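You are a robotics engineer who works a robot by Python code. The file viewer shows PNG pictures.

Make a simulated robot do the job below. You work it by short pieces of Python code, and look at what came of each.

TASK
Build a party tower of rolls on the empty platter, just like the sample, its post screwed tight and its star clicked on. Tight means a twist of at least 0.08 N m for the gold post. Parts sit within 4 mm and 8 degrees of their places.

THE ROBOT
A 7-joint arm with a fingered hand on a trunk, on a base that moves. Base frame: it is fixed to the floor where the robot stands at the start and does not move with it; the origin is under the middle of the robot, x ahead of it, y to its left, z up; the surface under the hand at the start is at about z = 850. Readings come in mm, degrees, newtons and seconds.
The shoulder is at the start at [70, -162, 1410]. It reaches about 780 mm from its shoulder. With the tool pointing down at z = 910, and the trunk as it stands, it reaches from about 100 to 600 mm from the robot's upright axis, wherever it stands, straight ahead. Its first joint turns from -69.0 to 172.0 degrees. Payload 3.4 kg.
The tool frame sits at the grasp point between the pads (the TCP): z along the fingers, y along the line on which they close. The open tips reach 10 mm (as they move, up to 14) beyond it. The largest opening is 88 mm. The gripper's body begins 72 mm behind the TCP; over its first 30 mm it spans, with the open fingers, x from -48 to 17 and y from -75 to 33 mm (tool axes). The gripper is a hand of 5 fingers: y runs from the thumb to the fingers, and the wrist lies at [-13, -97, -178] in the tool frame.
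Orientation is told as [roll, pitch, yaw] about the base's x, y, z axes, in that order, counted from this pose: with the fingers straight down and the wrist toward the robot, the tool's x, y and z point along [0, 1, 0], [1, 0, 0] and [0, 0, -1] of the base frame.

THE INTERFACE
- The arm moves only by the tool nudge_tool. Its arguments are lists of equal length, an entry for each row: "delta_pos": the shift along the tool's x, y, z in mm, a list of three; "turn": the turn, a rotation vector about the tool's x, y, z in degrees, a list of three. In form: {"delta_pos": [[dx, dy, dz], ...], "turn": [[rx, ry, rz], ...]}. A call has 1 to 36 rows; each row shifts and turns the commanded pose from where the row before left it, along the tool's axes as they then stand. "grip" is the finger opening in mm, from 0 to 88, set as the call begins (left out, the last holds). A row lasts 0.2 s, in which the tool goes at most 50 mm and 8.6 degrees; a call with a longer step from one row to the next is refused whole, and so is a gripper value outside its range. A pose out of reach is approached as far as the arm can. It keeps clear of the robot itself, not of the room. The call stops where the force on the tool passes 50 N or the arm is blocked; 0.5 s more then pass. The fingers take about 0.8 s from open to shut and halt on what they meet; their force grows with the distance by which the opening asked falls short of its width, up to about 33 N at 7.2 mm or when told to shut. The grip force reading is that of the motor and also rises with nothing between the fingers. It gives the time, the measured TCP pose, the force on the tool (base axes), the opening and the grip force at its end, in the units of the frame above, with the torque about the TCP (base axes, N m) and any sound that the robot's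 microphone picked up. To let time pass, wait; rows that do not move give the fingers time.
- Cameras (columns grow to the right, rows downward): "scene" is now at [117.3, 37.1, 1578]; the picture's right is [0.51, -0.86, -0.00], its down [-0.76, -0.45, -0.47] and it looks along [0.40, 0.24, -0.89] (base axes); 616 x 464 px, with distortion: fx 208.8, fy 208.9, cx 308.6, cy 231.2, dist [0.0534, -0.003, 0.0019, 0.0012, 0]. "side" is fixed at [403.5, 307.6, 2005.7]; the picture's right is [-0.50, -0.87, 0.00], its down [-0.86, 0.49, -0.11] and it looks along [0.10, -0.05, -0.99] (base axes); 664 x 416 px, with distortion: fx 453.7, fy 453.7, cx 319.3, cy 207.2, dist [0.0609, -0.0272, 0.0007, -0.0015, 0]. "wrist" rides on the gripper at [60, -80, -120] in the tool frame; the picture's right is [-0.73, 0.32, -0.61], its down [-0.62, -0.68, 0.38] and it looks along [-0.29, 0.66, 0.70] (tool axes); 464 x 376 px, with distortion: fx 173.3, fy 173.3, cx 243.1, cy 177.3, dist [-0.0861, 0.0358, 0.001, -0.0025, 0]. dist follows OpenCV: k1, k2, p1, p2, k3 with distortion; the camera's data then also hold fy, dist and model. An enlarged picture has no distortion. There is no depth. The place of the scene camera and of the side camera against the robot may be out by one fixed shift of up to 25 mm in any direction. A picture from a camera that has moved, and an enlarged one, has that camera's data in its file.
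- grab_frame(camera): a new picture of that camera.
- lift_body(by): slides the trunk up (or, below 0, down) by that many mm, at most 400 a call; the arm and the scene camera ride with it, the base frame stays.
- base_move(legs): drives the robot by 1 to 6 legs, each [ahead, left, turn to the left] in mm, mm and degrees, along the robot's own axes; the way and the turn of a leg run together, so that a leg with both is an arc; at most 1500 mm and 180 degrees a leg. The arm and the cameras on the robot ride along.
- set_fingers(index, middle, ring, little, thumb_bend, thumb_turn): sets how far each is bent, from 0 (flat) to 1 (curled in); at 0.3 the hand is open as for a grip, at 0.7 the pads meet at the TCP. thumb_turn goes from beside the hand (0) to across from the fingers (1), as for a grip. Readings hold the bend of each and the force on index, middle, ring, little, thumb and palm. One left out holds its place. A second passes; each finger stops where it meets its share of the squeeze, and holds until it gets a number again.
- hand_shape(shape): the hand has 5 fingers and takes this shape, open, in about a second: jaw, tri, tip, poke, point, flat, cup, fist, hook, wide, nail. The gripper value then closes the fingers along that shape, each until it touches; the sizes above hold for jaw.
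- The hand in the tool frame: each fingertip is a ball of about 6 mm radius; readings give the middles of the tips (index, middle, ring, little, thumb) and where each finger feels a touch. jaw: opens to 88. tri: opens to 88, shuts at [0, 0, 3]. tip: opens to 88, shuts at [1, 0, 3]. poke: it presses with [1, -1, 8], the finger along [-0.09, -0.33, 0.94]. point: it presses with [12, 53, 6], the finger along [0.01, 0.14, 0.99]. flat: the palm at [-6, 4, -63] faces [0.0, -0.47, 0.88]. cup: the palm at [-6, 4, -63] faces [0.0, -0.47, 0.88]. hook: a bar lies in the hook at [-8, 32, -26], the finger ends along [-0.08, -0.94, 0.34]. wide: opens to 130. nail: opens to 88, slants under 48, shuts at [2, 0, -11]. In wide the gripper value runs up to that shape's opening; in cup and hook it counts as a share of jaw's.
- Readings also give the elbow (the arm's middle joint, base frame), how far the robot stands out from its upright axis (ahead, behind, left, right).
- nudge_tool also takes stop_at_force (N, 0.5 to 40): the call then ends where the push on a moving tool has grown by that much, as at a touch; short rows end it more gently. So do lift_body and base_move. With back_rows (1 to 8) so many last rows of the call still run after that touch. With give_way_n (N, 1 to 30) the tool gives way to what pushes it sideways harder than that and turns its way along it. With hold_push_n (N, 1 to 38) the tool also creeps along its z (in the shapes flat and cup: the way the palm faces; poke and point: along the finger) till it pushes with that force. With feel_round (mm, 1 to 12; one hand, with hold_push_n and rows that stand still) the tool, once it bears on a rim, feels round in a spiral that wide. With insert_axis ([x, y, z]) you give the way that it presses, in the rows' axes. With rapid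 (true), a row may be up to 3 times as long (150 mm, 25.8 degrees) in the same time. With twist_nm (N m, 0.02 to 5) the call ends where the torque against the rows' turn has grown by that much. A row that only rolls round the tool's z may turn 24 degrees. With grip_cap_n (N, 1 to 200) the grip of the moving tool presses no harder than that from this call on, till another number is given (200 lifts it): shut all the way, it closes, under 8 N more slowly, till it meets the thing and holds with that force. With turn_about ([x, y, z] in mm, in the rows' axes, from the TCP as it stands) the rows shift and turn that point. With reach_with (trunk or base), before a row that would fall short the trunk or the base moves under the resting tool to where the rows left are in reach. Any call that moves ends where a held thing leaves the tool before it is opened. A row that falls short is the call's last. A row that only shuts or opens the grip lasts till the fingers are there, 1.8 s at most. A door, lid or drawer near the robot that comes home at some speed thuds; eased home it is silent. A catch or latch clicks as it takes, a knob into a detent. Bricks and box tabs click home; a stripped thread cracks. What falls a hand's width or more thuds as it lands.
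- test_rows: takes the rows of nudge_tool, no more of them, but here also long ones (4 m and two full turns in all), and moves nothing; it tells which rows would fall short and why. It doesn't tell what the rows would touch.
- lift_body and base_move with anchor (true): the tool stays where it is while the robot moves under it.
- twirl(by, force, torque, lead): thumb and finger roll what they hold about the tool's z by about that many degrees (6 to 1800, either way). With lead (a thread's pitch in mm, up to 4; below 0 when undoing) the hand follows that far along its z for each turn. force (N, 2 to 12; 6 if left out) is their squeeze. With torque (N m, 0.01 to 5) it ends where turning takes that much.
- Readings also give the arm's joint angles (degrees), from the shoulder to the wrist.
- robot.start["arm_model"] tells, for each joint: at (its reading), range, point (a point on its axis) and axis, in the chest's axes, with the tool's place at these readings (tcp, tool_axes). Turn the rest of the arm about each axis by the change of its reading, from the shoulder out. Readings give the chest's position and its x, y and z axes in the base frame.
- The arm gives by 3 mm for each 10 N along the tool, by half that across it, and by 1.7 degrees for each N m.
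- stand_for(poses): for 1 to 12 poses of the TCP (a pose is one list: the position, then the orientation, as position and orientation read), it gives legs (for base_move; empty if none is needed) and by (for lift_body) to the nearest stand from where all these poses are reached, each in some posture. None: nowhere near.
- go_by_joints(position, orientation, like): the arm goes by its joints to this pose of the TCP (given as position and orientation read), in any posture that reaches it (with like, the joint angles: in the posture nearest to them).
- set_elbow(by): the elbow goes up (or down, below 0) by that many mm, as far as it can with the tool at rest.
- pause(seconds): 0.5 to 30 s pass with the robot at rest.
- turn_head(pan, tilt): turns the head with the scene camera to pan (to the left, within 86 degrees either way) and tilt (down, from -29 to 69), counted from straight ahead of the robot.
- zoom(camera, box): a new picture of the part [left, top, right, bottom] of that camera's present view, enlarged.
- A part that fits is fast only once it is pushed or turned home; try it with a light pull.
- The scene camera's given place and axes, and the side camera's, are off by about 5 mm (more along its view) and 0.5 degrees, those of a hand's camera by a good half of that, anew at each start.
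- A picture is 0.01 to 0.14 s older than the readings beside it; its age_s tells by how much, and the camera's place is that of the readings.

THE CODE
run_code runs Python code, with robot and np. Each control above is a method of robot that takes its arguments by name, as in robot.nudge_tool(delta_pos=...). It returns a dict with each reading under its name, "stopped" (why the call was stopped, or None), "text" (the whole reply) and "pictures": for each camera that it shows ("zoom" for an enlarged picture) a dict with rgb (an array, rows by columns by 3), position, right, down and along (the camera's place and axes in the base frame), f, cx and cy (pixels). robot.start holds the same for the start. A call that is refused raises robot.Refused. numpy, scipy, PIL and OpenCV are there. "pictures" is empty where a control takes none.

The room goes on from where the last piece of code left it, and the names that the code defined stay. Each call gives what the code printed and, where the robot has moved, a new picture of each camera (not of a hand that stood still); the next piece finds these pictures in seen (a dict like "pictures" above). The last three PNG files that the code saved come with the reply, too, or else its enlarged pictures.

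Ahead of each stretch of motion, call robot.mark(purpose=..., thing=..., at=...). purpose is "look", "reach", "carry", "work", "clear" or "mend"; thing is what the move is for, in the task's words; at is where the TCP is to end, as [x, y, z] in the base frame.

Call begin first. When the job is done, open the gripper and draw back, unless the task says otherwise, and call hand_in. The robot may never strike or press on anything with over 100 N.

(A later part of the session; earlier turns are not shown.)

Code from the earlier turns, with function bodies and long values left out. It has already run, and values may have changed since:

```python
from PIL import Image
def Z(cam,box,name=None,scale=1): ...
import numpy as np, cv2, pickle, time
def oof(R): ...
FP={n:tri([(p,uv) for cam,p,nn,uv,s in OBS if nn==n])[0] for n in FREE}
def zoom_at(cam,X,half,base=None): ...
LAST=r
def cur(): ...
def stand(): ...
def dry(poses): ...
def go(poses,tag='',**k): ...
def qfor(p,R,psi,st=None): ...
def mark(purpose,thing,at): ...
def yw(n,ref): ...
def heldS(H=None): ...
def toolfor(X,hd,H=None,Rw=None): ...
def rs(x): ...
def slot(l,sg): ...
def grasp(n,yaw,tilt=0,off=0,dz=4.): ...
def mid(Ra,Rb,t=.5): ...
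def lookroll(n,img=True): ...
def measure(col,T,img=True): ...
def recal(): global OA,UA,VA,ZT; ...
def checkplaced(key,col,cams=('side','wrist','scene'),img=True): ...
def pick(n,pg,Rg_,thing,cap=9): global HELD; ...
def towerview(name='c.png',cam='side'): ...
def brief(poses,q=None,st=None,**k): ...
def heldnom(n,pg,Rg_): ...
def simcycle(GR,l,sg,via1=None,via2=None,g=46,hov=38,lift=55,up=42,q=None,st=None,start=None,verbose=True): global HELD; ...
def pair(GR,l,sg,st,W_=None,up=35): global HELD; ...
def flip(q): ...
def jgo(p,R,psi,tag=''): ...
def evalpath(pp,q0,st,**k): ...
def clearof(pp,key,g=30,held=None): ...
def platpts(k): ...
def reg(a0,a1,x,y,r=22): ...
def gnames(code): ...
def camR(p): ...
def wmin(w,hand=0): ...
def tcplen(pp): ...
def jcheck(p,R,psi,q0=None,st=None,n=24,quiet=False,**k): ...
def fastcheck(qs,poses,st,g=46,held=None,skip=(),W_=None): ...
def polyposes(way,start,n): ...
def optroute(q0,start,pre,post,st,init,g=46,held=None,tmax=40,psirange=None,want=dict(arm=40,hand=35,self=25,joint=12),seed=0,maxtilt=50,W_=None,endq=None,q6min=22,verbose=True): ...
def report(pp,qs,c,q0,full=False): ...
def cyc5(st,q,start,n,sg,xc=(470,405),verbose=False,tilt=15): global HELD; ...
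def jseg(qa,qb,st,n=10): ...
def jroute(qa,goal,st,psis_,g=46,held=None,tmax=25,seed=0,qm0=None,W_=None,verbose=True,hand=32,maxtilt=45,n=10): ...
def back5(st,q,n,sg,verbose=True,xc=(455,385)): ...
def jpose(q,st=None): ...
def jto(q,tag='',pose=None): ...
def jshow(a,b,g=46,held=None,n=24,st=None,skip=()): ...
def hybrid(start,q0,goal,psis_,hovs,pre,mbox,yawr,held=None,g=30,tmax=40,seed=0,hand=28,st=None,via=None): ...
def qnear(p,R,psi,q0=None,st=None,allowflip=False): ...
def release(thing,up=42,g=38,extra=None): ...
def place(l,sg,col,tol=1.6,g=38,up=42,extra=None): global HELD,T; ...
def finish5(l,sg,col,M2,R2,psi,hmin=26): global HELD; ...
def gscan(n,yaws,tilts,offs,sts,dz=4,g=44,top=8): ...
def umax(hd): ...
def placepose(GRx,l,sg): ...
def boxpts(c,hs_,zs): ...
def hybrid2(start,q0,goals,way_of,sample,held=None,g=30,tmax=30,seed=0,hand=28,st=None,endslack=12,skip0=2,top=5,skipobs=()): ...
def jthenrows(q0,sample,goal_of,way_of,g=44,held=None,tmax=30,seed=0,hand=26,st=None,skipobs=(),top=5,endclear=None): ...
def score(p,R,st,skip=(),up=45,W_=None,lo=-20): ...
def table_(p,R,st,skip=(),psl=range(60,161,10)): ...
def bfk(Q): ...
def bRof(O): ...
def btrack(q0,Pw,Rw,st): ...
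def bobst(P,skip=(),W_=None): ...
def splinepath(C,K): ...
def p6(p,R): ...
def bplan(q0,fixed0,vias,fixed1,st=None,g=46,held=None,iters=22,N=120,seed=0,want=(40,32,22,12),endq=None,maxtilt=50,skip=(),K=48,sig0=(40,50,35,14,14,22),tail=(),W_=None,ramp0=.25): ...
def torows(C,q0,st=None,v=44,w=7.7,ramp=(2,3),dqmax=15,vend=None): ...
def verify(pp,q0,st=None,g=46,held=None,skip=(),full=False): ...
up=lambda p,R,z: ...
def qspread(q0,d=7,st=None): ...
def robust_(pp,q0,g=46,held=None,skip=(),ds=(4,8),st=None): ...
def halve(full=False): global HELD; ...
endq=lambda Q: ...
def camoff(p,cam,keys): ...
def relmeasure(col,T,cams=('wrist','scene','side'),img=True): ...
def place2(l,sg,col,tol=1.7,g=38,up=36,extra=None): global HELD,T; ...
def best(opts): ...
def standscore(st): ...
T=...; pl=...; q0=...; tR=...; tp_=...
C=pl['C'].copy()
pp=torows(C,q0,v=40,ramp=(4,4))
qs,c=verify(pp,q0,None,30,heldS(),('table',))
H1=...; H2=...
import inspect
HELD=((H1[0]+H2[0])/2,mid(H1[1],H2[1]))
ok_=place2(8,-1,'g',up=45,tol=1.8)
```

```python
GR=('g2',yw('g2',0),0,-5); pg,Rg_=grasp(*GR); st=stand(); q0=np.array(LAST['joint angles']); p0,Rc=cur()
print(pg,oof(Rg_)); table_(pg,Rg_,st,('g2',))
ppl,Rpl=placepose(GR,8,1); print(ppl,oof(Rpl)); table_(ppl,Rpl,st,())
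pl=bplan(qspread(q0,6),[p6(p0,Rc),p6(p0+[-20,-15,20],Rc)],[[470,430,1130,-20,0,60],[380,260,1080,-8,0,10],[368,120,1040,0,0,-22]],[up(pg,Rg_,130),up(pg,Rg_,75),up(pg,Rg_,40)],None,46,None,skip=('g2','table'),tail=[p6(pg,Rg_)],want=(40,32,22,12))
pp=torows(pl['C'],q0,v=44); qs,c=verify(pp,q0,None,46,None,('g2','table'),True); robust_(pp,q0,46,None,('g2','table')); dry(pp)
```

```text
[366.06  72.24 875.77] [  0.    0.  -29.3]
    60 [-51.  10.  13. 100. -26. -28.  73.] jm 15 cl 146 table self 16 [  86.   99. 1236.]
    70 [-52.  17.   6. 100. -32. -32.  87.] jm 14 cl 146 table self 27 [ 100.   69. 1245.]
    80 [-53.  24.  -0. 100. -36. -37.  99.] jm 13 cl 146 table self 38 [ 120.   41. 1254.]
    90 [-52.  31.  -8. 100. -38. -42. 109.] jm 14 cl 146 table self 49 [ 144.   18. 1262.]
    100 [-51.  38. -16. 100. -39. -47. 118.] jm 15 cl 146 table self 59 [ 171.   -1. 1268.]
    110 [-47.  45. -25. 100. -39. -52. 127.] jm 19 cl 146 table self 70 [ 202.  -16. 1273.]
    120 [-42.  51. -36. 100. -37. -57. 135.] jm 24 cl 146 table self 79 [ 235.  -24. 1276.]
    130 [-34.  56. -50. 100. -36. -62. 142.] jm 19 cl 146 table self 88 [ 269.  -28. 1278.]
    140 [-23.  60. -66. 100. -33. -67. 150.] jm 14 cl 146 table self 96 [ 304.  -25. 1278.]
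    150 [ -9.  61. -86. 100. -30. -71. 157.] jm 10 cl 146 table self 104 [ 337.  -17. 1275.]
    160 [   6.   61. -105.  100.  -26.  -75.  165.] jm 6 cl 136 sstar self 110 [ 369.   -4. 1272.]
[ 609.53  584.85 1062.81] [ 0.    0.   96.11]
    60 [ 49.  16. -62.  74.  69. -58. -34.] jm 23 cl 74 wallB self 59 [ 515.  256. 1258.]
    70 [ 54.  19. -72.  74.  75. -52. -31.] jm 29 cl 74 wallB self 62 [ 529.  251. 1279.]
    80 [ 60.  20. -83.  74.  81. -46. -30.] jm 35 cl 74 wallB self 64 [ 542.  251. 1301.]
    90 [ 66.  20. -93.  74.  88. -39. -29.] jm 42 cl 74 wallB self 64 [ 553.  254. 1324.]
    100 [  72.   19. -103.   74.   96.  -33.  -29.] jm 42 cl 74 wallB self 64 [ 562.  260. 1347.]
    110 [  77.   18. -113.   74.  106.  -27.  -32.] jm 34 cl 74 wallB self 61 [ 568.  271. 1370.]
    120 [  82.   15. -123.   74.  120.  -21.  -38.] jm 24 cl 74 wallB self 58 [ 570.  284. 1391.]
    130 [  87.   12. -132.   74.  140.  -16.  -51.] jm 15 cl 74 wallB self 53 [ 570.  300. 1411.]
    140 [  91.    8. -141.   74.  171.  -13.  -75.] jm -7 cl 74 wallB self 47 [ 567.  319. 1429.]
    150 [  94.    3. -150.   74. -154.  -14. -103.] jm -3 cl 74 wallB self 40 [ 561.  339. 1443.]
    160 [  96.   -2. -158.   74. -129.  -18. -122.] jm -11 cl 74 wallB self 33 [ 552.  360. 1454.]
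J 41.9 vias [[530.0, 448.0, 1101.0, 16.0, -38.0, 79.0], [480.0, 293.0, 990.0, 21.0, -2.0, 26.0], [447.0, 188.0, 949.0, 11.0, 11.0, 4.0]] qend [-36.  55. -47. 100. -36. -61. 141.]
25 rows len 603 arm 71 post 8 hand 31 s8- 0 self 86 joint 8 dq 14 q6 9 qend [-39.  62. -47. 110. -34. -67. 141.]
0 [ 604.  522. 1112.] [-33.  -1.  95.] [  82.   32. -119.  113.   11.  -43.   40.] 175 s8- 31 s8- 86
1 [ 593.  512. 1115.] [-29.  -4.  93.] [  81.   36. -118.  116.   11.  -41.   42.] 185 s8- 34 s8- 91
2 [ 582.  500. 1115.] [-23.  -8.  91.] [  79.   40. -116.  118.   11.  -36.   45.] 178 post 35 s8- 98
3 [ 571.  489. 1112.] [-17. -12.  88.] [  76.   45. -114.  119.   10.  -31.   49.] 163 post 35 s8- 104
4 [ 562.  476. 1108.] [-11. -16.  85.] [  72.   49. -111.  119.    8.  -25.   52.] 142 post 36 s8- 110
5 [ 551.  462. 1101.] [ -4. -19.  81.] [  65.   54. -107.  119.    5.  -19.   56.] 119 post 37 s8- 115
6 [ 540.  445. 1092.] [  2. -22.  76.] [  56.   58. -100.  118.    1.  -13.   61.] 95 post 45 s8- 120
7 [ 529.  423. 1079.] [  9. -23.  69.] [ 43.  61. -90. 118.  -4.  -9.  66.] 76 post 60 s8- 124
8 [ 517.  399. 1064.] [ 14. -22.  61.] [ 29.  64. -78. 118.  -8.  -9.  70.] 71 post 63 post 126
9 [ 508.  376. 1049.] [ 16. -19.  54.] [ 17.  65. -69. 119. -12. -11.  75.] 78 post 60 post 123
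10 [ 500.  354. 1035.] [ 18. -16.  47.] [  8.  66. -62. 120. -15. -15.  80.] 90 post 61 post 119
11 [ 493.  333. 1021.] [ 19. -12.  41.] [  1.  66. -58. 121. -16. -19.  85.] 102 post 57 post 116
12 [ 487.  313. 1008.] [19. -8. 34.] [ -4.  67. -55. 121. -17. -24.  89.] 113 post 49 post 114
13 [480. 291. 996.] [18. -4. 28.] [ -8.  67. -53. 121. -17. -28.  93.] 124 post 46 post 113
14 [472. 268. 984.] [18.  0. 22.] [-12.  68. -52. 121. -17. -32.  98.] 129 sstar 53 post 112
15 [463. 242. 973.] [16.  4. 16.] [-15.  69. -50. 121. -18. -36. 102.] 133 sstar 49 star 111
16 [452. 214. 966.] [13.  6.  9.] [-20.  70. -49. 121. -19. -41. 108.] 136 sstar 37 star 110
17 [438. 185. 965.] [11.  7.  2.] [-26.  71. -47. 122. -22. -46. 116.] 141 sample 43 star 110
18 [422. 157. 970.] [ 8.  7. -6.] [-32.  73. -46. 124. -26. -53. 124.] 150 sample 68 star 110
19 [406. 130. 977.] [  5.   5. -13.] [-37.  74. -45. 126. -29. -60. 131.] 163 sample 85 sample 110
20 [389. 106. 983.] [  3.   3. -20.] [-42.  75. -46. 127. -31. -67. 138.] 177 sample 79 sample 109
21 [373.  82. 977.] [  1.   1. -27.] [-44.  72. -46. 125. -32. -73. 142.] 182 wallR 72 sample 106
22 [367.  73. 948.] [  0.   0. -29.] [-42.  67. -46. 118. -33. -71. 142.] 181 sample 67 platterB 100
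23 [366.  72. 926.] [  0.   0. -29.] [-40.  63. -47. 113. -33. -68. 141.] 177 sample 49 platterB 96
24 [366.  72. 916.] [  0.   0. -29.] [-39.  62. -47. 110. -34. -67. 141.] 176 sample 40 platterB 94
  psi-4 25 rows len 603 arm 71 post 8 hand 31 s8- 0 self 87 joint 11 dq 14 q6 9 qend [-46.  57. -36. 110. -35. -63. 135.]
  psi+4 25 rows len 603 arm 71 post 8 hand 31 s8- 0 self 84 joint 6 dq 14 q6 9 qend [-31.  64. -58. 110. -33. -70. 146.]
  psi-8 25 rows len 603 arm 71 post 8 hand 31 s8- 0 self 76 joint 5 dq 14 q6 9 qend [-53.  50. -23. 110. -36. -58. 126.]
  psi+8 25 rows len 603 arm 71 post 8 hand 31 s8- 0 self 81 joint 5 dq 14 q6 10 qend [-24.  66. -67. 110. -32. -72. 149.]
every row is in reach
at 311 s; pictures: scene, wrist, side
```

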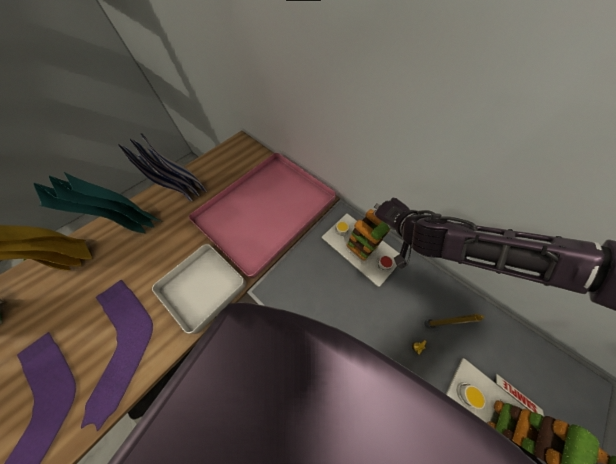

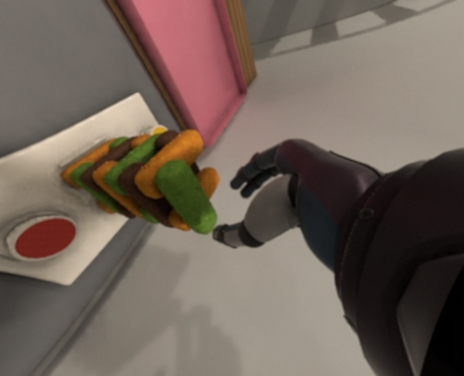

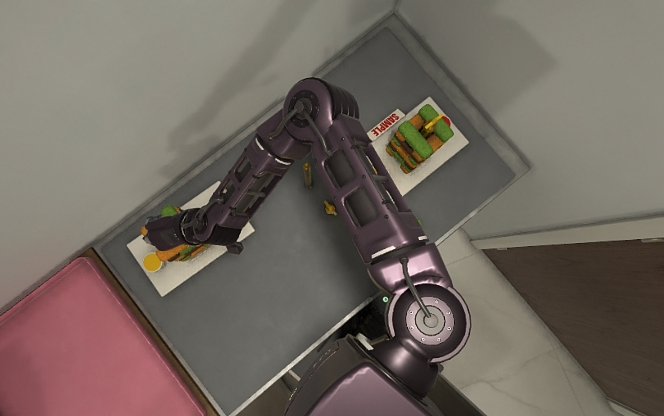

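```python
for ps in (80,100,120):
    for dz in (40,80):
        qb=qfor(pg+[0,0,dz],Rg_,ps) if 'psi' in inspect.signature(qfor).parameters or True else None
        print(ps,dz,np.round(qb)); jshow(q0,qb,46,None)
```

```text
80 40 [-59.  22.   5. 110. -29. -39.  89.]
24 rows len 734 arm 113 post 7 hand -9 star 20 self 34 joint 7 dq 6 q6 39 qend [-59.  22.   5. 110. -29. -39.  89.]
    bulge 132 sink 12 end [366.  72. 916.] [  0.  -0. -29.] [(30, 's8-'), (9, 's8-'), (41, 's8-'), (58, 's7-'), (54, 's7-'), (32, 's8-'), (11, 's7-'), (18, 's6-'), (82, 'platter'), (57, 'table'), (-9, 'star'), (18, 'g2')]
80 80 [-64.  20.  11. 120. -22. -42.  80.]
24 rows len 747 arm 111 post 7 hand 13 s8- 2 self 30 joint 2 dq 6 q6 42 qend [-64.  20.  11. 120. -22. -42.  80.]
    bulge 150 sink 17 end [366.  72. 956.] [  0.  -0. -29.] [(30, 's8-'), (13, 's8-'), (55, 's7-'), (79, 's7-'), (81, 's8-'), (59, 's8-'), (38, 's7-'), (24, 's7-'), (81, 's5-'), (88, 'table'), (17, 'star'), (51, 'g2')]
100 40 [-58.  37.  -8. 110. -35. -49. 111.]
24 rows len 669 arm 112 post 8 hand 0 s8- 2 self 57 joint 8 dq 6 q6 42 qend [-58.  37.  -8. 110. -35. -49. 111.]
    bulge 116 sink 16 end [366.  72. 916.] [  0.  -0. -29.] [(30, 's8-'), (0, 's8-'), (20, 's8-'), (19, 's7-'), (18, 's7-'), (17, 's8-'), (31, 's5-'), (78, 's5-'), (56, 'table'), (35, 'table'), (21, 'star'), (14, 'g2')]
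100 80 [-65.  36.  -0. 120. -30. -50. 103.]
24 rows len 677 arm 117 post 7 hand 3 s8- 2 self 54 joint 1 dq 6 q6 42 qend [-65.  36.  -0. 120. -30. -50. 103.]
    bulge 129 sink 23 end [366.  72. 956.] [  0.  -0. -29.] [(30, 's8-'), (3, 's8-'), (35, 's7-'), (41, 's7-'), (39, 's8-'), (35, 's8-'), (39, 's7-'), (81, 's5-'), (83, 'table'), (56, 'star'), (32, 'star'), (48, 'g2')]
120 40 [-52.  52. -25. 110. -36. -59. 128.]
24 rows len 628 arm 106 sstar 11 hand -5 s7- 5 self 79 joint 14 dq 6 q6 42 qend [-52.  52. -25. 110. -36. -59. 128.]
    bulge 111 sink 20 end [366.  72. 916.] [  0.  -0. -29.] [(30, 's8-'), (-3, 's8-'), (3, 's7-'), (-2, 's7-'), (7, 's7-'), (36, 's6-'), (72, 'platter'), (53, 'table'), (34, 'table'), (2, 'star'), (24, 'table'), (15, 'g2')]
120 80 [-63.  51. -14. 120. -34. -60. 122.]
24 rows len 631 arm 107 sstar 10 hand -5 s8- 2 self 76 joint 3 dq 6 q6 42 qend [-63.  51. -14. 120. -34. -60. 122.]
    bulge 117 sink 30 end [366.  72. 956.] [  0.  -0. -29.] [(30, 's8-'), (-5, 's8-'), (12, 's7-'), (17, 's7-'), (25, 's8-'), (43, 's7-'), (87, 's5-'), (75, 'table'), (58, 'table'), (18, 'star'), (56, 'table'), (50, 'g2')]
at 311 s; pictures: none, as the robot has not moved
```

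```python
best=[]
for seed,vias in [(1,[[515,448,1111,16,-30,79],[460,293,1010,21,-2,26],[420,178,975,11,11,4]]),(2,[[500,448,1121,0,-20,70],[440,293,1040,15,-5,26],[400,160,990,8,8,-10]])]:
    pl=bplan(qspread(q0,6),[p6(p0,Rc),p6(p0+[-20,-15,20],Rc)],vias,[up(pg,Rg_,100),up(pg,Rg_,65),up(pg,Rg_,40)],None,46,None,skip=('g2','table'),tail=[p6(pg,Rg_)],want=(50,50,30,14),seed=seed,sig0=(25,30,25,10,10,15))
    pp=torows(pl['C'],q0,v=44); qs,c=verify(pp,q0,None,46,None,('g2','table'),True); robust_(pp,q0,46,None,('g2','table')); best.append(pp)
```

```text
J 41.4 vias [[551.0, 460.0, 1159.0, 12.0, -37.0, 78.0], [453.0, 296.0, 1015.0, 29.0, -5.0, 37.0], [431.0, 192.0, 969.0, 7.0, 10.0, 15.0]] qend [-37.  54. -44. 100. -36. -60. 139.]
25 rows len 593 arm 94 post 8 hand 33 s8- 0 self 86 joint 11 dq 14 q6 9 qend [-40.  61. -45. 110. -34. -66. 140.]
0 [ 604.  522. 1114.] [-33.  -1.  95.] [  82.   32. -119.  113.   11.  -43.   40.] 176 s8- 33 s8- 86
1 [ 595.  513. 1122.] [-29.  -4.  93.] [  82.   36. -118.  116.   12.  -41.   42.] 186 wallB 40 s8- 91
2 [ 585.  502. 1128.] [-24.  -8.  91.] [  81.   40. -116.  119.   13.  -37.   45.] 188 post 48 s8- 98
3 [ 576.  491. 1131.] [-18. -12.  88.] [  79.   45. -114.  120.   13.  -32.   48.] 178 post 54 s8- 105
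4 [ 568.  479. 1133.] [-11. -16.  85.] [  76.   50. -112.  121.   12.  -26.   51.] 163 post 59 s8- 111
5 [ 558.  466. 1132.] [ -5. -19.  81.] [  72.   54. -109.  122.   11.  -20.   55.] 145 post 64 s8- 116
6 [ 547.  449. 1128.] [  2. -22.  76.] [  65.   59. -104.  122.    8.  -15.   59.] 125 post 68 s8- 122
7 [ 532.  426. 1117.] [ 10. -23.  70.] [ 55.  64. -97. 123.   5. -10.  63.] 105 post 77 s8- 126
8 [ 515.  399. 1100.] [ 15. -22.  63.] [ 41.  68. -87. 123.   0.  -9.  68.] 94 post 83 post 130
9 [ 500.  373. 1082.] [ 19. -19.  56.] [ 27.  70. -77. 124.  -4.  -9.  74.] 95 post 75 post 128
10 [ 486.  347. 1062.] [ 22. -15.  50.] [ 12.  72. -67. 124. -10. -11.  80.] 104 post 66 post 123
11 [ 473.  321. 1043.] [ 23. -11.  44.] [  0.  72. -58. 124. -15. -14.  87.] 118 post 61 post 119
12 [ 461.  296. 1024.] [22. -6. 38.] [ -9.  73. -53. 124. -19. -17.  93.] 128 sstar 59 post 117
13 [ 452.  270. 1008.] [21. -2. 32.] [-15.  73. -50. 124. -22. -22.  98.] 131 sstar 66 post 115
14 [443. 245. 995.] [18.  1. 26.] [-20.  74. -49. 124. -24. -28. 102.] 135 sstar 75 post 114
15 [435. 220. 985.] [14.  4. 20.] [-23.  74. -48. 125. -25. -35. 106.] 141 sstar 58 star 113
16 [426. 195. 979.] [11.  5. 13.] [-27.  74. -47. 125. -27. -42. 110.] 146 sample 56 star 112
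17 [417. 172. 975.] [8. 6. 6.] [-32.  74. -47. 125. -29. -48. 116.] 152 sample 63 star 111
18 [407. 149. 973.] [ 5.  5. -1.] [-35.  74. -46. 125. -31. -54. 122.] 159 sample 80 star 110
19 [396. 128. 972.] [ 4.  4. -9.] [-39.  73. -45. 125. -33. -60. 128.] 167 sample 87 platterB 108
20 [386. 108. 970.] [  2.   3. -16.] [-42.  72. -45. 124. -34. -65. 134.] 175 sample 82 platterB 106
21 [375.  89. 964.] [  1.   1. -23.] [-44.  70. -44. 122. -33. -69. 138.] 181 sample 75 sample 103
22 [367.  75. 948.] [  0.   0. -28.] [-44.  66. -44. 118. -33. -70. 141.] 181 sample 67 platterB 99
23 [366.  72. 926.] [  0.   0. -29.] [-42.  63. -45. 113. -34. -68. 140.] 177 sample 49 platterB 95
24 [366.  72. 916.] [  0.   0. -29.] [-40.  61. -45. 110. -34. -66. 140.] 176 sample 40 platterB 93
  psi-4 25 rows len 593 arm 94 post 8 hand 33 s8- 0 self 86 joint 13 dq 15 q6 9 qend [-47.  56. -34. 110. -35. -63. 134.]
  psi+4 25 rows len 593 arm 94 post 8 hand 33 s8- 0 self 84 joint 8 dq 14 q6 9 qend [-33.  64. -55. 110. -33. -69. 145.]
  psi-8 25 rows len 593 arm 94 post 8 hand 33 s8- 0 self 75 joint 6 dq 15 q6 9 qend [-54.  49. -22. 110. -36. -57. 126.]
  psi+8 25 rows len 593 arm 94 post 8 hand 33 s8- 0 self 81 joint 7 dq 14 q6 9 qend [-26.  66. -65. 110. -32. -71. 149.]
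J 41.0 vias [[576.0, 454.0, 1138.0, 3.0, -30.0, 82.0], [478.0, 331.0, 1036.0, 31.0, -14.0, 33.0], [409.0, 222.0, 948.0, 11.0, 8.0, 15.0]] qend [-37.  54. -45. 100. -36. -61. 140.]
24 rows len 588 arm 88 post 8 hand 33 s8- 0 self 86 joint 11 dq 15 q6 13 qend [-40.  61. -45. 110. -34. -67. 140.]
0 [ 604.  521. 1114.] [-33.  -1.  95.] [  82.   32. -119.  114.   11.  -43.   40.] 176 s8- 33 s8- 86
1 [ 596.  510. 1121.] [-29.  -4.  93.] [  82.   36. -118.  117.   12.  -41.   42.] 187 wallB 39 s8- 92
2 [ 588.  497. 1125.] [-24.  -8.  90.] [  81.   41. -116.  119.   12.  -36.   45.] 183 post 45 s8- 99
3 [ 582.  484. 1126.] [-17. -12.  87.] [  79.   46. -114.  120.   12.  -30.   48.] 169 post 48 s8- 106
4 [ 575.  470. 1124.] [-11. -16.  83.] [  75.   51. -112.  120.   11.  -25.   51.] 151 post 51 s8- 112
5 [ 567.  455. 1121.] [ -4. -19.  79.] [  70.   55. -108.  120.   10.  -19.   55.] 131 post 55 s8- 118
6 [ 557.  437. 1113.] [  2. -21.  73.] [  62.   60. -103.  120.    7.  -15.   60.] 111 post 61 s8- 122
7 [ 544.  417. 1102.] [  9. -22.  66.] [ 51.  64. -94. 121.   2. -13.  66.] 95 post 72 s8- 126
8 [ 529.  396. 1088.] [ 14. -21.  59.] [ 37.  67. -84. 122.  -4. -13.  73.] 88 post 75 post 129
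9 [ 514.  375. 1072.] [ 18. -19.  51.] [ 22.  68. -73. 123. -11. -14.  81.] 90 post 69 post 126
10 [ 497.  353. 1055.] [ 21. -16.  44.] [  8.  69. -62. 124. -19. -16.  89.] 102 post 63 post 121
11 [ 481.  331. 1036.] [ 23. -12.  37.] [ -4.  69. -55. 124. -26. -19.  97.] 120 post 61 post 116
12 [ 464.  307. 1017.] [22. -8. 31.] [-12.  68. -52. 124. -30. -24. 103.] 135 sstar 64 post 112
13 [448. 281. 998.] [21. -4. 25.] [-17.  68. -51. 124. -32. -30. 106.] 143 sstar 77 post 110
14 [433. 255. 982.] [17. -0. 19.] [-21.  68. -51. 124. -32. -36. 109.] 152 sstar 69 star 108
15 [419. 228. 971.] [14.  2. 13.] [-25.  68. -50. 124. -32. -43. 112.] 160 sample 50 star 107
16 [407. 199. 964.] [10.  4.  6.] [-30.  68. -49. 124. -34. -49. 116.] 166 sample 54 star 105
17 [397. 172. 962.] [ 8.  4. -1.] [-34.  69. -48. 124. -35. -55. 122.] 173 sample 67 star 104
18 [388. 145. 963.] [ 5.  3. -8.] [-38.  69. -47. 124. -36. -60. 128.] 178 sample 85 platterB 104
19 [380. 119. 963.] [  3.   2. -16.] [-41.  69. -46. 123. -36. -65. 133.] 183 sample 78 platterB 103
20 [372.  94. 962.] [  2.   1. -23.] [-43.  69. -45. 122. -34. -69. 138.] 185 sample 77 platterB 102
21 [367.  76. 948.] [  0.   0. -28.] [-43.  66. -45. 118. -33. -70. 141.] 182 sample 67 platterB 99
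22 [366.  72. 927.] [  0.   0. -29.] [-41.  63. -45. 113. -34. -68. 141.] 177 sample 49 platterB 95
23 [366.  72. 916.] [  0.   0. -29.] [-40.  61. -45. 110. -34. -67. 140.] 176 sample 40 platterB 93
  psi-4 24 rows len 588 arm 88 post 8 hand 33 s8- 0 self 86 joint 14 dq 15 q6 13 qend [-48.  56. -34. 110. -35. -63. 134.]
  psi+4 24 rows len 588 arm 88 post 8 hand 33 s8- 0 self 84 joint 8 dq 14 q6 13 qend [-32.  64. -56. 110. -33. -69. 145.]
  psi-8 24 rows len 588 arm 88 post 8 hand 33 s8- 0 self 75 joint 7 dq 15 q6 13 qend [-54.  49. -22. 110. -36. -57. 125.]
  psi+8 24 rows len 588 arm 88 post 8 hand 33 s8- 0 self 81 joint 6 dq 14 q6 13 qend [-25.  66. -67. 110. -32. -72. 149.]
at 311 s; pictures: none, as the robot has not moved
```

```python
pp=best[1]
if dry(pp):
    mark('reach','green roll',pg); r=go(pp,'to g2',grip=46); o=lookroll('g2')
```

```text
every row is in reach
to g2 t 316.1 p [365.7, 70.0, 918.1] o [-0.2, -0.1, -29.1] F [0.8, 0.7, -0.3] gap 43.8 gf 0.2 ff [0.0, 0.0, 0.1, 0.0, 0.0, 0.0] | q [-39.5, 61.6, -46.2, 110.8, -33.4, -67.4, 140.3] psi 136.0 stand [ 146.6  355.4   20.5 1447. ]  
   extra {"joints allow a turn about the tool's z of": [30.0, -110.0]}
   g2 side [ 0.06  0.15 -0.14] 0.79
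   g2 wrist [ 0.29 -0.13  0.13] 0.59
at 316 s; pictures: scene, wrist, side, a.png, b.png
```

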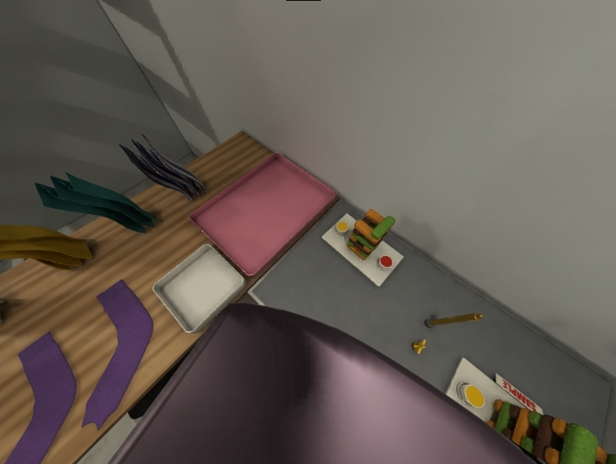

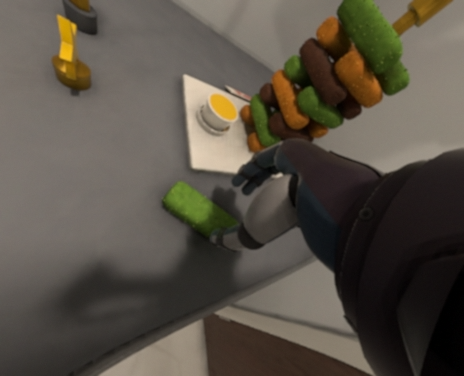

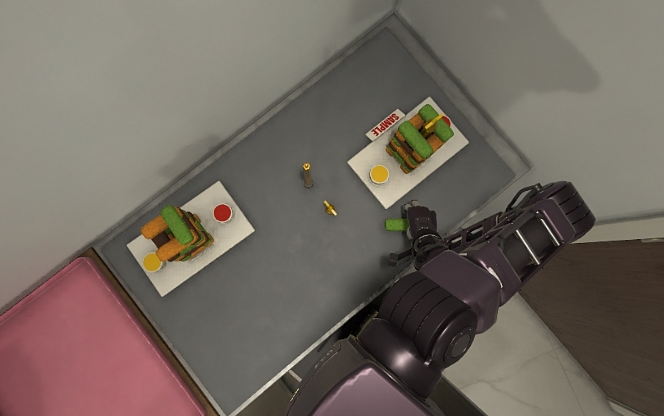

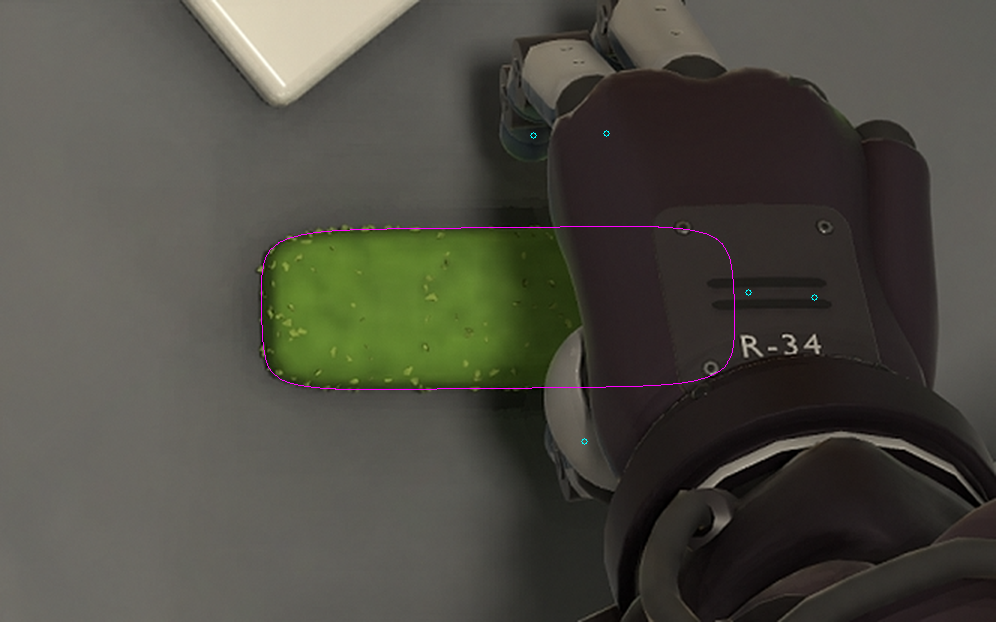

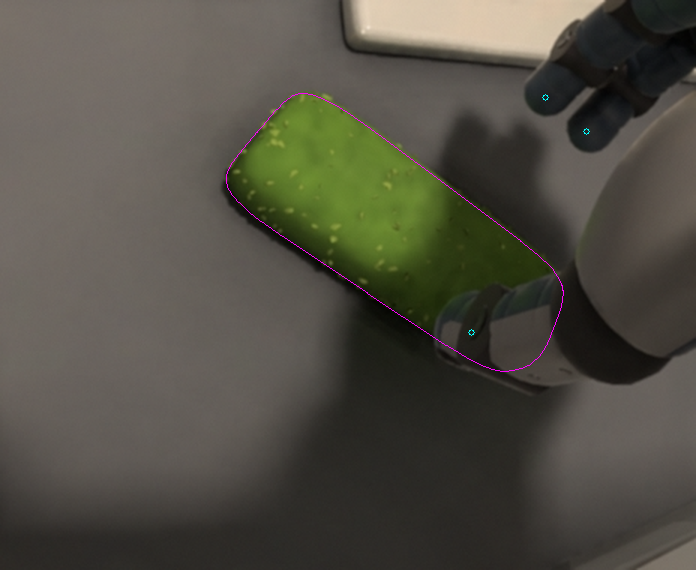

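```python
WS3=zoom_at('wrist',np.r_[FP['star'][:2],885],55); Image.fromarray(WS3['rgb']).save('c.png')
SS3=zoom_at('side',np.r_[FP['star'][:2],885],55); SC3=zoom_at('scene',np.r_[FP['star'][:2],885],55)
WT3=Z('wrist',[360,0,464,90],'d.png',1)
ok_=pick('g2',pg,Rg_,'green roll'); print(ok_,HELD)
```

```text
down t 319.0 p [367.4, 73.3, 876.3] o [-0.1, 0.3, -29.0] F [0.7, 0.3, -0.3] gap 43.8 gf 0.0 ff [0.0, 0.0, 0.0, 0.0, 0.0, 0.0] | q [-35.3, 54.8, -46.7, 100.2, -35.0, -61.3, 139.5] psi 126.0 stand [ 146.5  355.5   20.5 1446.9]  
   extra {"joints allow a turn about the tool's z of": [70.0, -150.0]}
   g2 side [-0.05  0.21 -0.44] 0.78
   g2 wrist [-1.18 -0.25  1.25] 0.7
close t 320.6 p [367.6, 73.5, 876.1] o [-0.1, 0.3, -29.0] F [0.4, -0.1, -0.9] gap 24.6 gf 8.9 ff [4.4, 5.0, 0.0, 0.0, 9.2, 0.0] | q [-35.2, 54.8, -46.7, 100.1, -35.0, -61.3, 139.4] psi 126.0 stand [ 146.5  355.4   20.5 1446.9]  
   extra {'mean force': [0.09, -0.06, 0.15], 'touch': [[7.2, 15.2, 3.4], [-7.2, 14.8, 3.9], None, None, [0.0, -16.4, 2.8]], "joints allow a turn about the tool's z of": [70.0, -150.0]}
   g2 side [-0.2   0.27 -0.57] 0.74
   g2 wrist [-1.59 -0.28  0.74] 0.64
True (array([ 2.93, -1.03,  4.33]), array([[ 1.  ,  0.01, -0.  ],
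       [ 0.01, -1.  , -0.01],
       [-0.  ,  0.01, -1.  ]]))
at 321 s; pictures: scene, wrist, side, c.png, d.png
```

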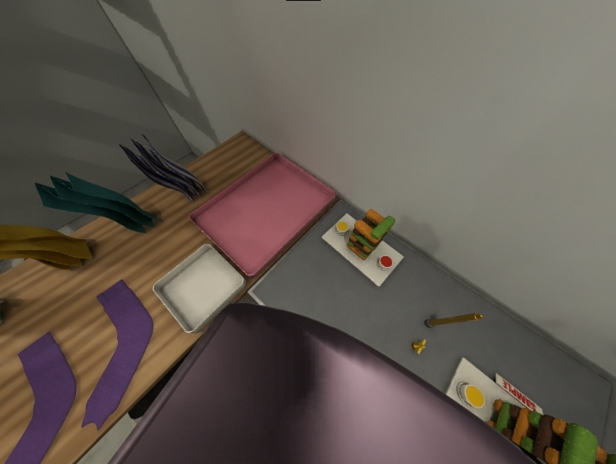

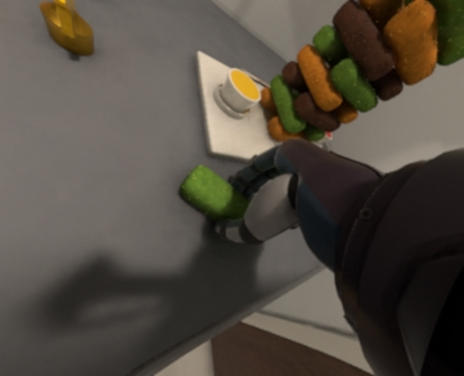

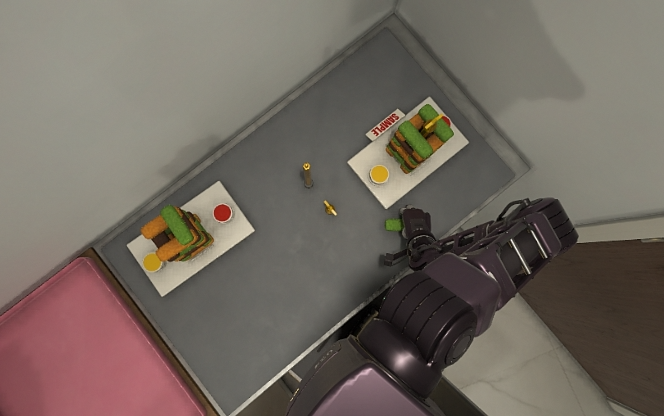

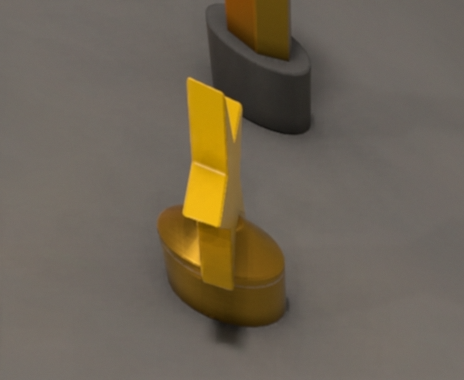

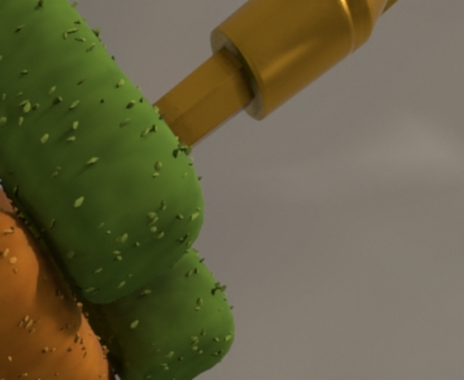

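```python
T=slot(8,1); ptp,Rtp=toolfor(T[:3],T[3]+180); q0=np.array(LAST['joint angles']); p0,Rc=cur(); print(ptp,oof(Rtp)); HS=heldS()
best=[]
for seed,vias in [(1,[[405,215,985,8,8,12],[470,330,1075,20,-10,40],[550,480,1140,10,-15,80]]),(2,[[400,215,1000,5,5,12],[460,360,1100,15,-10,50],[540,510,1140,5,-10,85]])]:
    pl=bplan(qspread(q0,6),[p6(p0,Rc),up(p0,Rc,40),up(p0,Rc,90)],vias,[up(ptp,Rtp,75),up(ptp,Rtp,45),up(ptp,Rtp,17)],None,26,HS,skip=('table','s8-','s7+','s7-'),tail=[p6(ptp,Rtp)],want=(45,40,28,14),seed=seed,sig0=(25,30,25,10,10,15),maxtilt=35)
    pp=torows(pl['C'],q0,v=42); qs,c=verify(pp,q0,None,26,HS,('table',),True); robust_(pp,q0,26,HS,('table',)); best.append(pp)
```

```text
[ 607.33  585.72 1063.14] [-0.1   0.3  96.92]
J 33.8 vias [[448.0, 207.0, 947.0, 4.0, 23.0, 17.0], [508.0, 363.0, 1040.0, 6.0, 5.0, 46.0], [569.0, 432.0, 1120.0, 6.0, 2.0, 67.0]] qend [ 53.  17. -68.  73.  73. -55. -33.]
22 rows len 687 arm 75 wallB 21 hand 13 s7- 21 self 61 joint 15 dq 13 q6 52 qend [ 54.  18. -68.  76.  73. -57. -31.]
0 [368.  74. 890.] [ -0.   0. -29.] [-37.  57. -46. 104. -34. -63. 139.] 171 sample 23 platterB 89
1 [368.  75. 917.] [ -0.   1. -28.] [-39.  62. -45. 111. -33. -66. 139.] 173 sample 37 platterB 94
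2 [378.  90. 948.] [  0.   3. -23.] [-40.  68. -45. 119. -30. -66. 135.] 170 sample 62 platterB 102
3 [389. 110. 954.] [  1.   6. -16.] [-37.  71. -46. 122. -26. -62. 129.] 161 sample 66 platterB 106
4 [402. 131. 956.] [  1.   9. -10.] [-32.  72. -47. 123. -20. -57. 120.] 152 sample 65 platterB 108
5 [414. 153. 958.] [ 2. 12. -2.] [-26.  72. -48. 124. -13. -54. 109.] 146 sample 61 star 110
6 [427. 177. 960.] [ 3. 14.  5.] [-19.  71. -50. 124.  -5. -52.  97.] 141 sstar 49 star 112
7 [441. 204. 964.] [ 3. 16. 12.] [-11.  69. -52. 124.   4. -52.  84.] 135 sstar 39 star 113
8 [456. 235. 974.] [ 4. 16. 20.] [ -4.  66. -54. 124.  11. -53.  73.] 122 post 39 star 114
9 [470. 268. 988.] [ 4. 14. 28.] [  3.  64. -56. 125.  16. -55.  64.] 111 post 45 post 115
10 [ 485.  302. 1006.] [ 5. 12. 35.] [  9.  61. -57. 127.  20. -57.  56.] 109 post 52 post 117
11 [ 500.  334. 1027.] [ 5.  9. 41.] [ 15.  58. -58. 127.  24. -58.  49.] 113 sstar 67 post 120
12 [ 516.  364. 1050.] [ 6.  6. 48.] [ 21.  56. -59. 127.  31. -58.  41.] 105 sstar 90 post 119
13 [ 534.  392. 1074.] [ 6.  4. 55.] [ 29.  53. -60. 124.  39. -59.  32.] 103 sstar 84 s8- 116
14 [ 552.  421. 1096.] [ 6.  3. 62.] [ 36.  50. -61. 120.  48. -59.  23.] 111 sstar 62 s8- 111
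15 [ 568.  452. 1112.] [ 5.  2. 70.] [ 43.  44. -62. 115.  55. -61.  13.] 129 sstar 47 s8- 104
16 [ 580.  486. 1122.] [ 4.  2. 77.] [ 48.  38. -64. 108.  61. -61.   4.] 139 wallB 37 s8- 95
17 [ 591.  523. 1128.] [ 2.  1. 85.] [ 52.  32. -65.  99.  65. -62.  -6.] 114 wallB 35 s8- 85
18 [ 601.  560. 1127.] [ 1.  1. 92.] [ 56.  25. -66.  89.  70. -61. -17.] 91 wallB 39 s8- 73
19 [ 607.  583. 1111.] [ 0.  0. 96.] [ 56.  20. -67.  80.  73. -60. -26.] 77 wallB 38 s8- 64
20 [ 607.  586. 1090.] [-0.  0. 97.] [ 55.  18. -68.  77.  73. -58. -30.] 75 wallB 23 s7+ 62
21 [ 607.  586. 1080.] [-0.  0. 97.] [ 54.  18. -68.  76.  73. -57. -31.] 75 wallB 13 s7- 61
  psi-4 22 rows len 687 arm 75 wallB 21 hand 13 s7- 21 self 61 joint 16 dq 12 q6 52 qend [ 53.  17. -66.  76.  71. -58. -31.]
  psi+4 22 rows len 687 arm 75 wallB 21 hand 13 s7- 21 self 62 joint 13 dq 13 q6 52 qend [ 55.  18. -70.  76.  74. -55. -30.]
  psi-8 22 rows len 687 arm 75 wallB 21 hand 13 s7- 21 self 60 joint 17 dq 12 q6 52 qend [ 52.  17. -65.  76.  70. -59. -32.]
  psi+8 22 rows len 687 arm 75 wallB 21 hand 13 s7- 21 self 63 joint 11 dq 13 q6 52 qend [ 57.  19. -73.  76.  76. -53. -30.]
J 33.9 vias [[453.0, 218.0, 954.0, 5.0, 23.0, 16.0], [511.0, 373.0, 1038.0, 9.0, 6.0, 44.0], [575.0, 472.0, 1135.0, 5.0, 1.0, 72.0]] qend [ 53.  17. -69.  73.  73. -55. -33.]
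22 rows len 690 arm 75 wallB 21 hand 13 s7- 21 self 61 joint 15 dq 13 q6 52 qend [ 54.  18. -68.  76.  73. -57. -31.]
0 [368.  74. 890.] [ -0.   0. -29.] [-37.  57. -46. 104. -34. -63. 139.] 171 sample 23 platterB 89
1 [369.  75. 917.] [ -0.   1. -29.] [-39.  62. -45. 111. -33. -66. 139.] 173 sample 37 platterB 94
2 [378.  92. 948.] [  1.   3. -23.] [-40.  68. -45. 120. -30. -66. 135.] 170 sample 63 platterB 102
3 [391. 113. 956.] [  1.   7. -17.] [-36.  71. -46. 123. -25. -62. 129.] 161 sample 67 platterB 106
4 [405. 136. 959.] [  2.  10. -10.] [-31.  72. -47. 124. -19. -57. 119.] 152 sample 67 platterB 109
5 [418. 161. 961.] [ 3. 13. -3.] [-25.  72. -48. 124. -11. -54. 108.] 148 sample 57 star 111
6 [433. 188. 964.] [ 4. 15.  5.] [-17.  70. -50. 124.  -1. -52.  95.] 140 sstar 45 star 112
7 [448. 217. 969.] [ 5. 17. 12.] [ -9.  68. -52. 124.   8. -52.  83.] 133 post 40 star 113
8 [463. 251. 979.] [ 6. 16. 20.] [ -1.  65. -54. 124.  15. -54.  71.] 113 post 43 star 114
9 [478. 286. 994.] [ 7. 15. 27.] [  6.  62. -56. 125.  20. -57.  62.] 104 post 43 post 116
10 [ 493.  320. 1012.] [ 7. 12. 34.] [ 12.  59. -57. 125.  23. -58.  55.] 105 post 59 post 118
11 [ 507.  353. 1032.] [ 8.  9. 41.] [ 18.  56. -58. 125.  28. -59.  48.] 104 sstar 77 post 118
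12 [ 522.  384. 1055.] [ 7.  6. 48.] [ 24.  53. -59. 125.  33. -60.  41.] 99 sstar 89 s8- 115
13 [ 538.  413. 1078.] [ 7.  4. 55.] [ 31.  50. -60. 122.  40. -60.  32.] 102 sstar 66 s8- 111
14 [ 553.  442. 1099.] [ 6.  3. 63.] [ 38.  46. -61. 119.  47. -61.  24.] 115 sstar 46 s8- 106
15 [ 567.  470. 1117.] [ 5.  2. 70.] [ 44.  42. -62. 114.  54. -61.  15.] 135 sstar 41 s8- 100
16 [ 580.  500. 1129.] [ 4.  1. 77.] [ 49.  37. -64. 107.  60. -62.   5.] 137 wallB 38 s8- 92
17 [ 591.  532. 1134.] [ 2.  0. 85.] [ 53.  31. -65.  99.  65. -62.  -6.] 113 wallB 40 s8- 83
18 [ 601.  565. 1131.] [ 1.  0. 92.] [ 56.  24. -66.  89.  70. -61. -17.] 90 wallB 44 s8- 72
19 [ 607.  584. 1111.] [-0.  0. 97.] [ 56.  20. -67.  80.  73. -60. -26.] 77 wallB 39 s8- 64
20 [ 607.  586. 1090.] [-0.  0. 97.] [ 55.  18. -68.  77.  73. -58. -29.] 75 wallB 23 s7+ 62
21 [ 607.  586. 1080.] [-0.  0. 97.] [ 54.  18. -68.  76.  73. -57. -31.] 75 wallB 13 s7- 61
  psi-4 22 rows len 690 arm 75 wallB 21 hand 13 s7- 21 self 61 joint 16 dq 13 q6 52 qend [ 53.  18. -66.  76.  71. -58. -31.]
  psi+4 22 rows len 690 arm 75 wallB 21 hand 13 s7- 21 self 62 joint 13 dq 13 q6 52 qend [ 55.  18. -70.  76.  74. -55. -30.]
  psi-8 22 rows len 690 arm 75 wallB 21 hand 13 s7- 21 self 60 joint 17 dq 12 q6 52 qend [ 52.  17. -65.  76.  71. -59. -32.]
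  psi+8 22 rows len 690 arm 75 wallB 21 hand 13 s7- 21 self 63 joint 11 dq 13 q6 52 qend [ 57.  19. -73.  76.  76. -53. -30.]
at 321 s; pictures: none, as the robot has not moved
```

```python
pp=best[1]
if dry(pp):
    mark('carry','green roll, layer 8',ptp); r=go(pp,'carry g2')
    H1=measure('g',T,False); H2=relmeasure('g',T)
```

```text
every row is in reach
carry g2 t 326.2 p [606.5, 585.1, 1080.6] o [0.0, 0.2, 96.5] F [0.0, 0.5, -0.7] gap 24.9 gf 9.1 ff [4.6, 4.8, 0.0, 0.0, 9.4, 0.1] | q [53.5, 18.6, -68.0, 77.3, 71.5, -56.7, -29.2] psi 65.0 stand [ 148.7  357.8   20.5 1446.8]  
   extra {'touch': [[7.3, 14.7, 2.9], [-7.4, 14.7, 4.2], None, None, [-0.3, -16.2, 3.2]], "joints allow a turn about the tool's z of": [70.0, -50.0]}
  fit [-1.03  0.11  0.32 -0.22 -0.3  -0.01] wrist off [-0.08 -0.98  0.2 ] [('wrist', 0.89), ('side', 0.89), ('scene', 0.71)] 
  err u,v,z [ 0.12 -0.61 17.79] angles [-0.32 -0.4  -0.43]
   wrist tower offset [ 0.67  1.5  -2.66] 0.37
   scene tower offset [-0.03  0.45 -0.03] 0.51
   side tower offset [0.05 0.28 0.44] 0.31
  fit [-0.3   1.05  1.13 -0.17 -0.8   0.02] [('wrist', 0.64), ('scene', 0.75), ('side', 0.82)] 
  err u,v,z [-0.63 -1.56 18.63] angles [-0.27 -0.9  -0.4 ]
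at 326 s; pictures: scene, wrist, side, a.png, b.png, c.png
```

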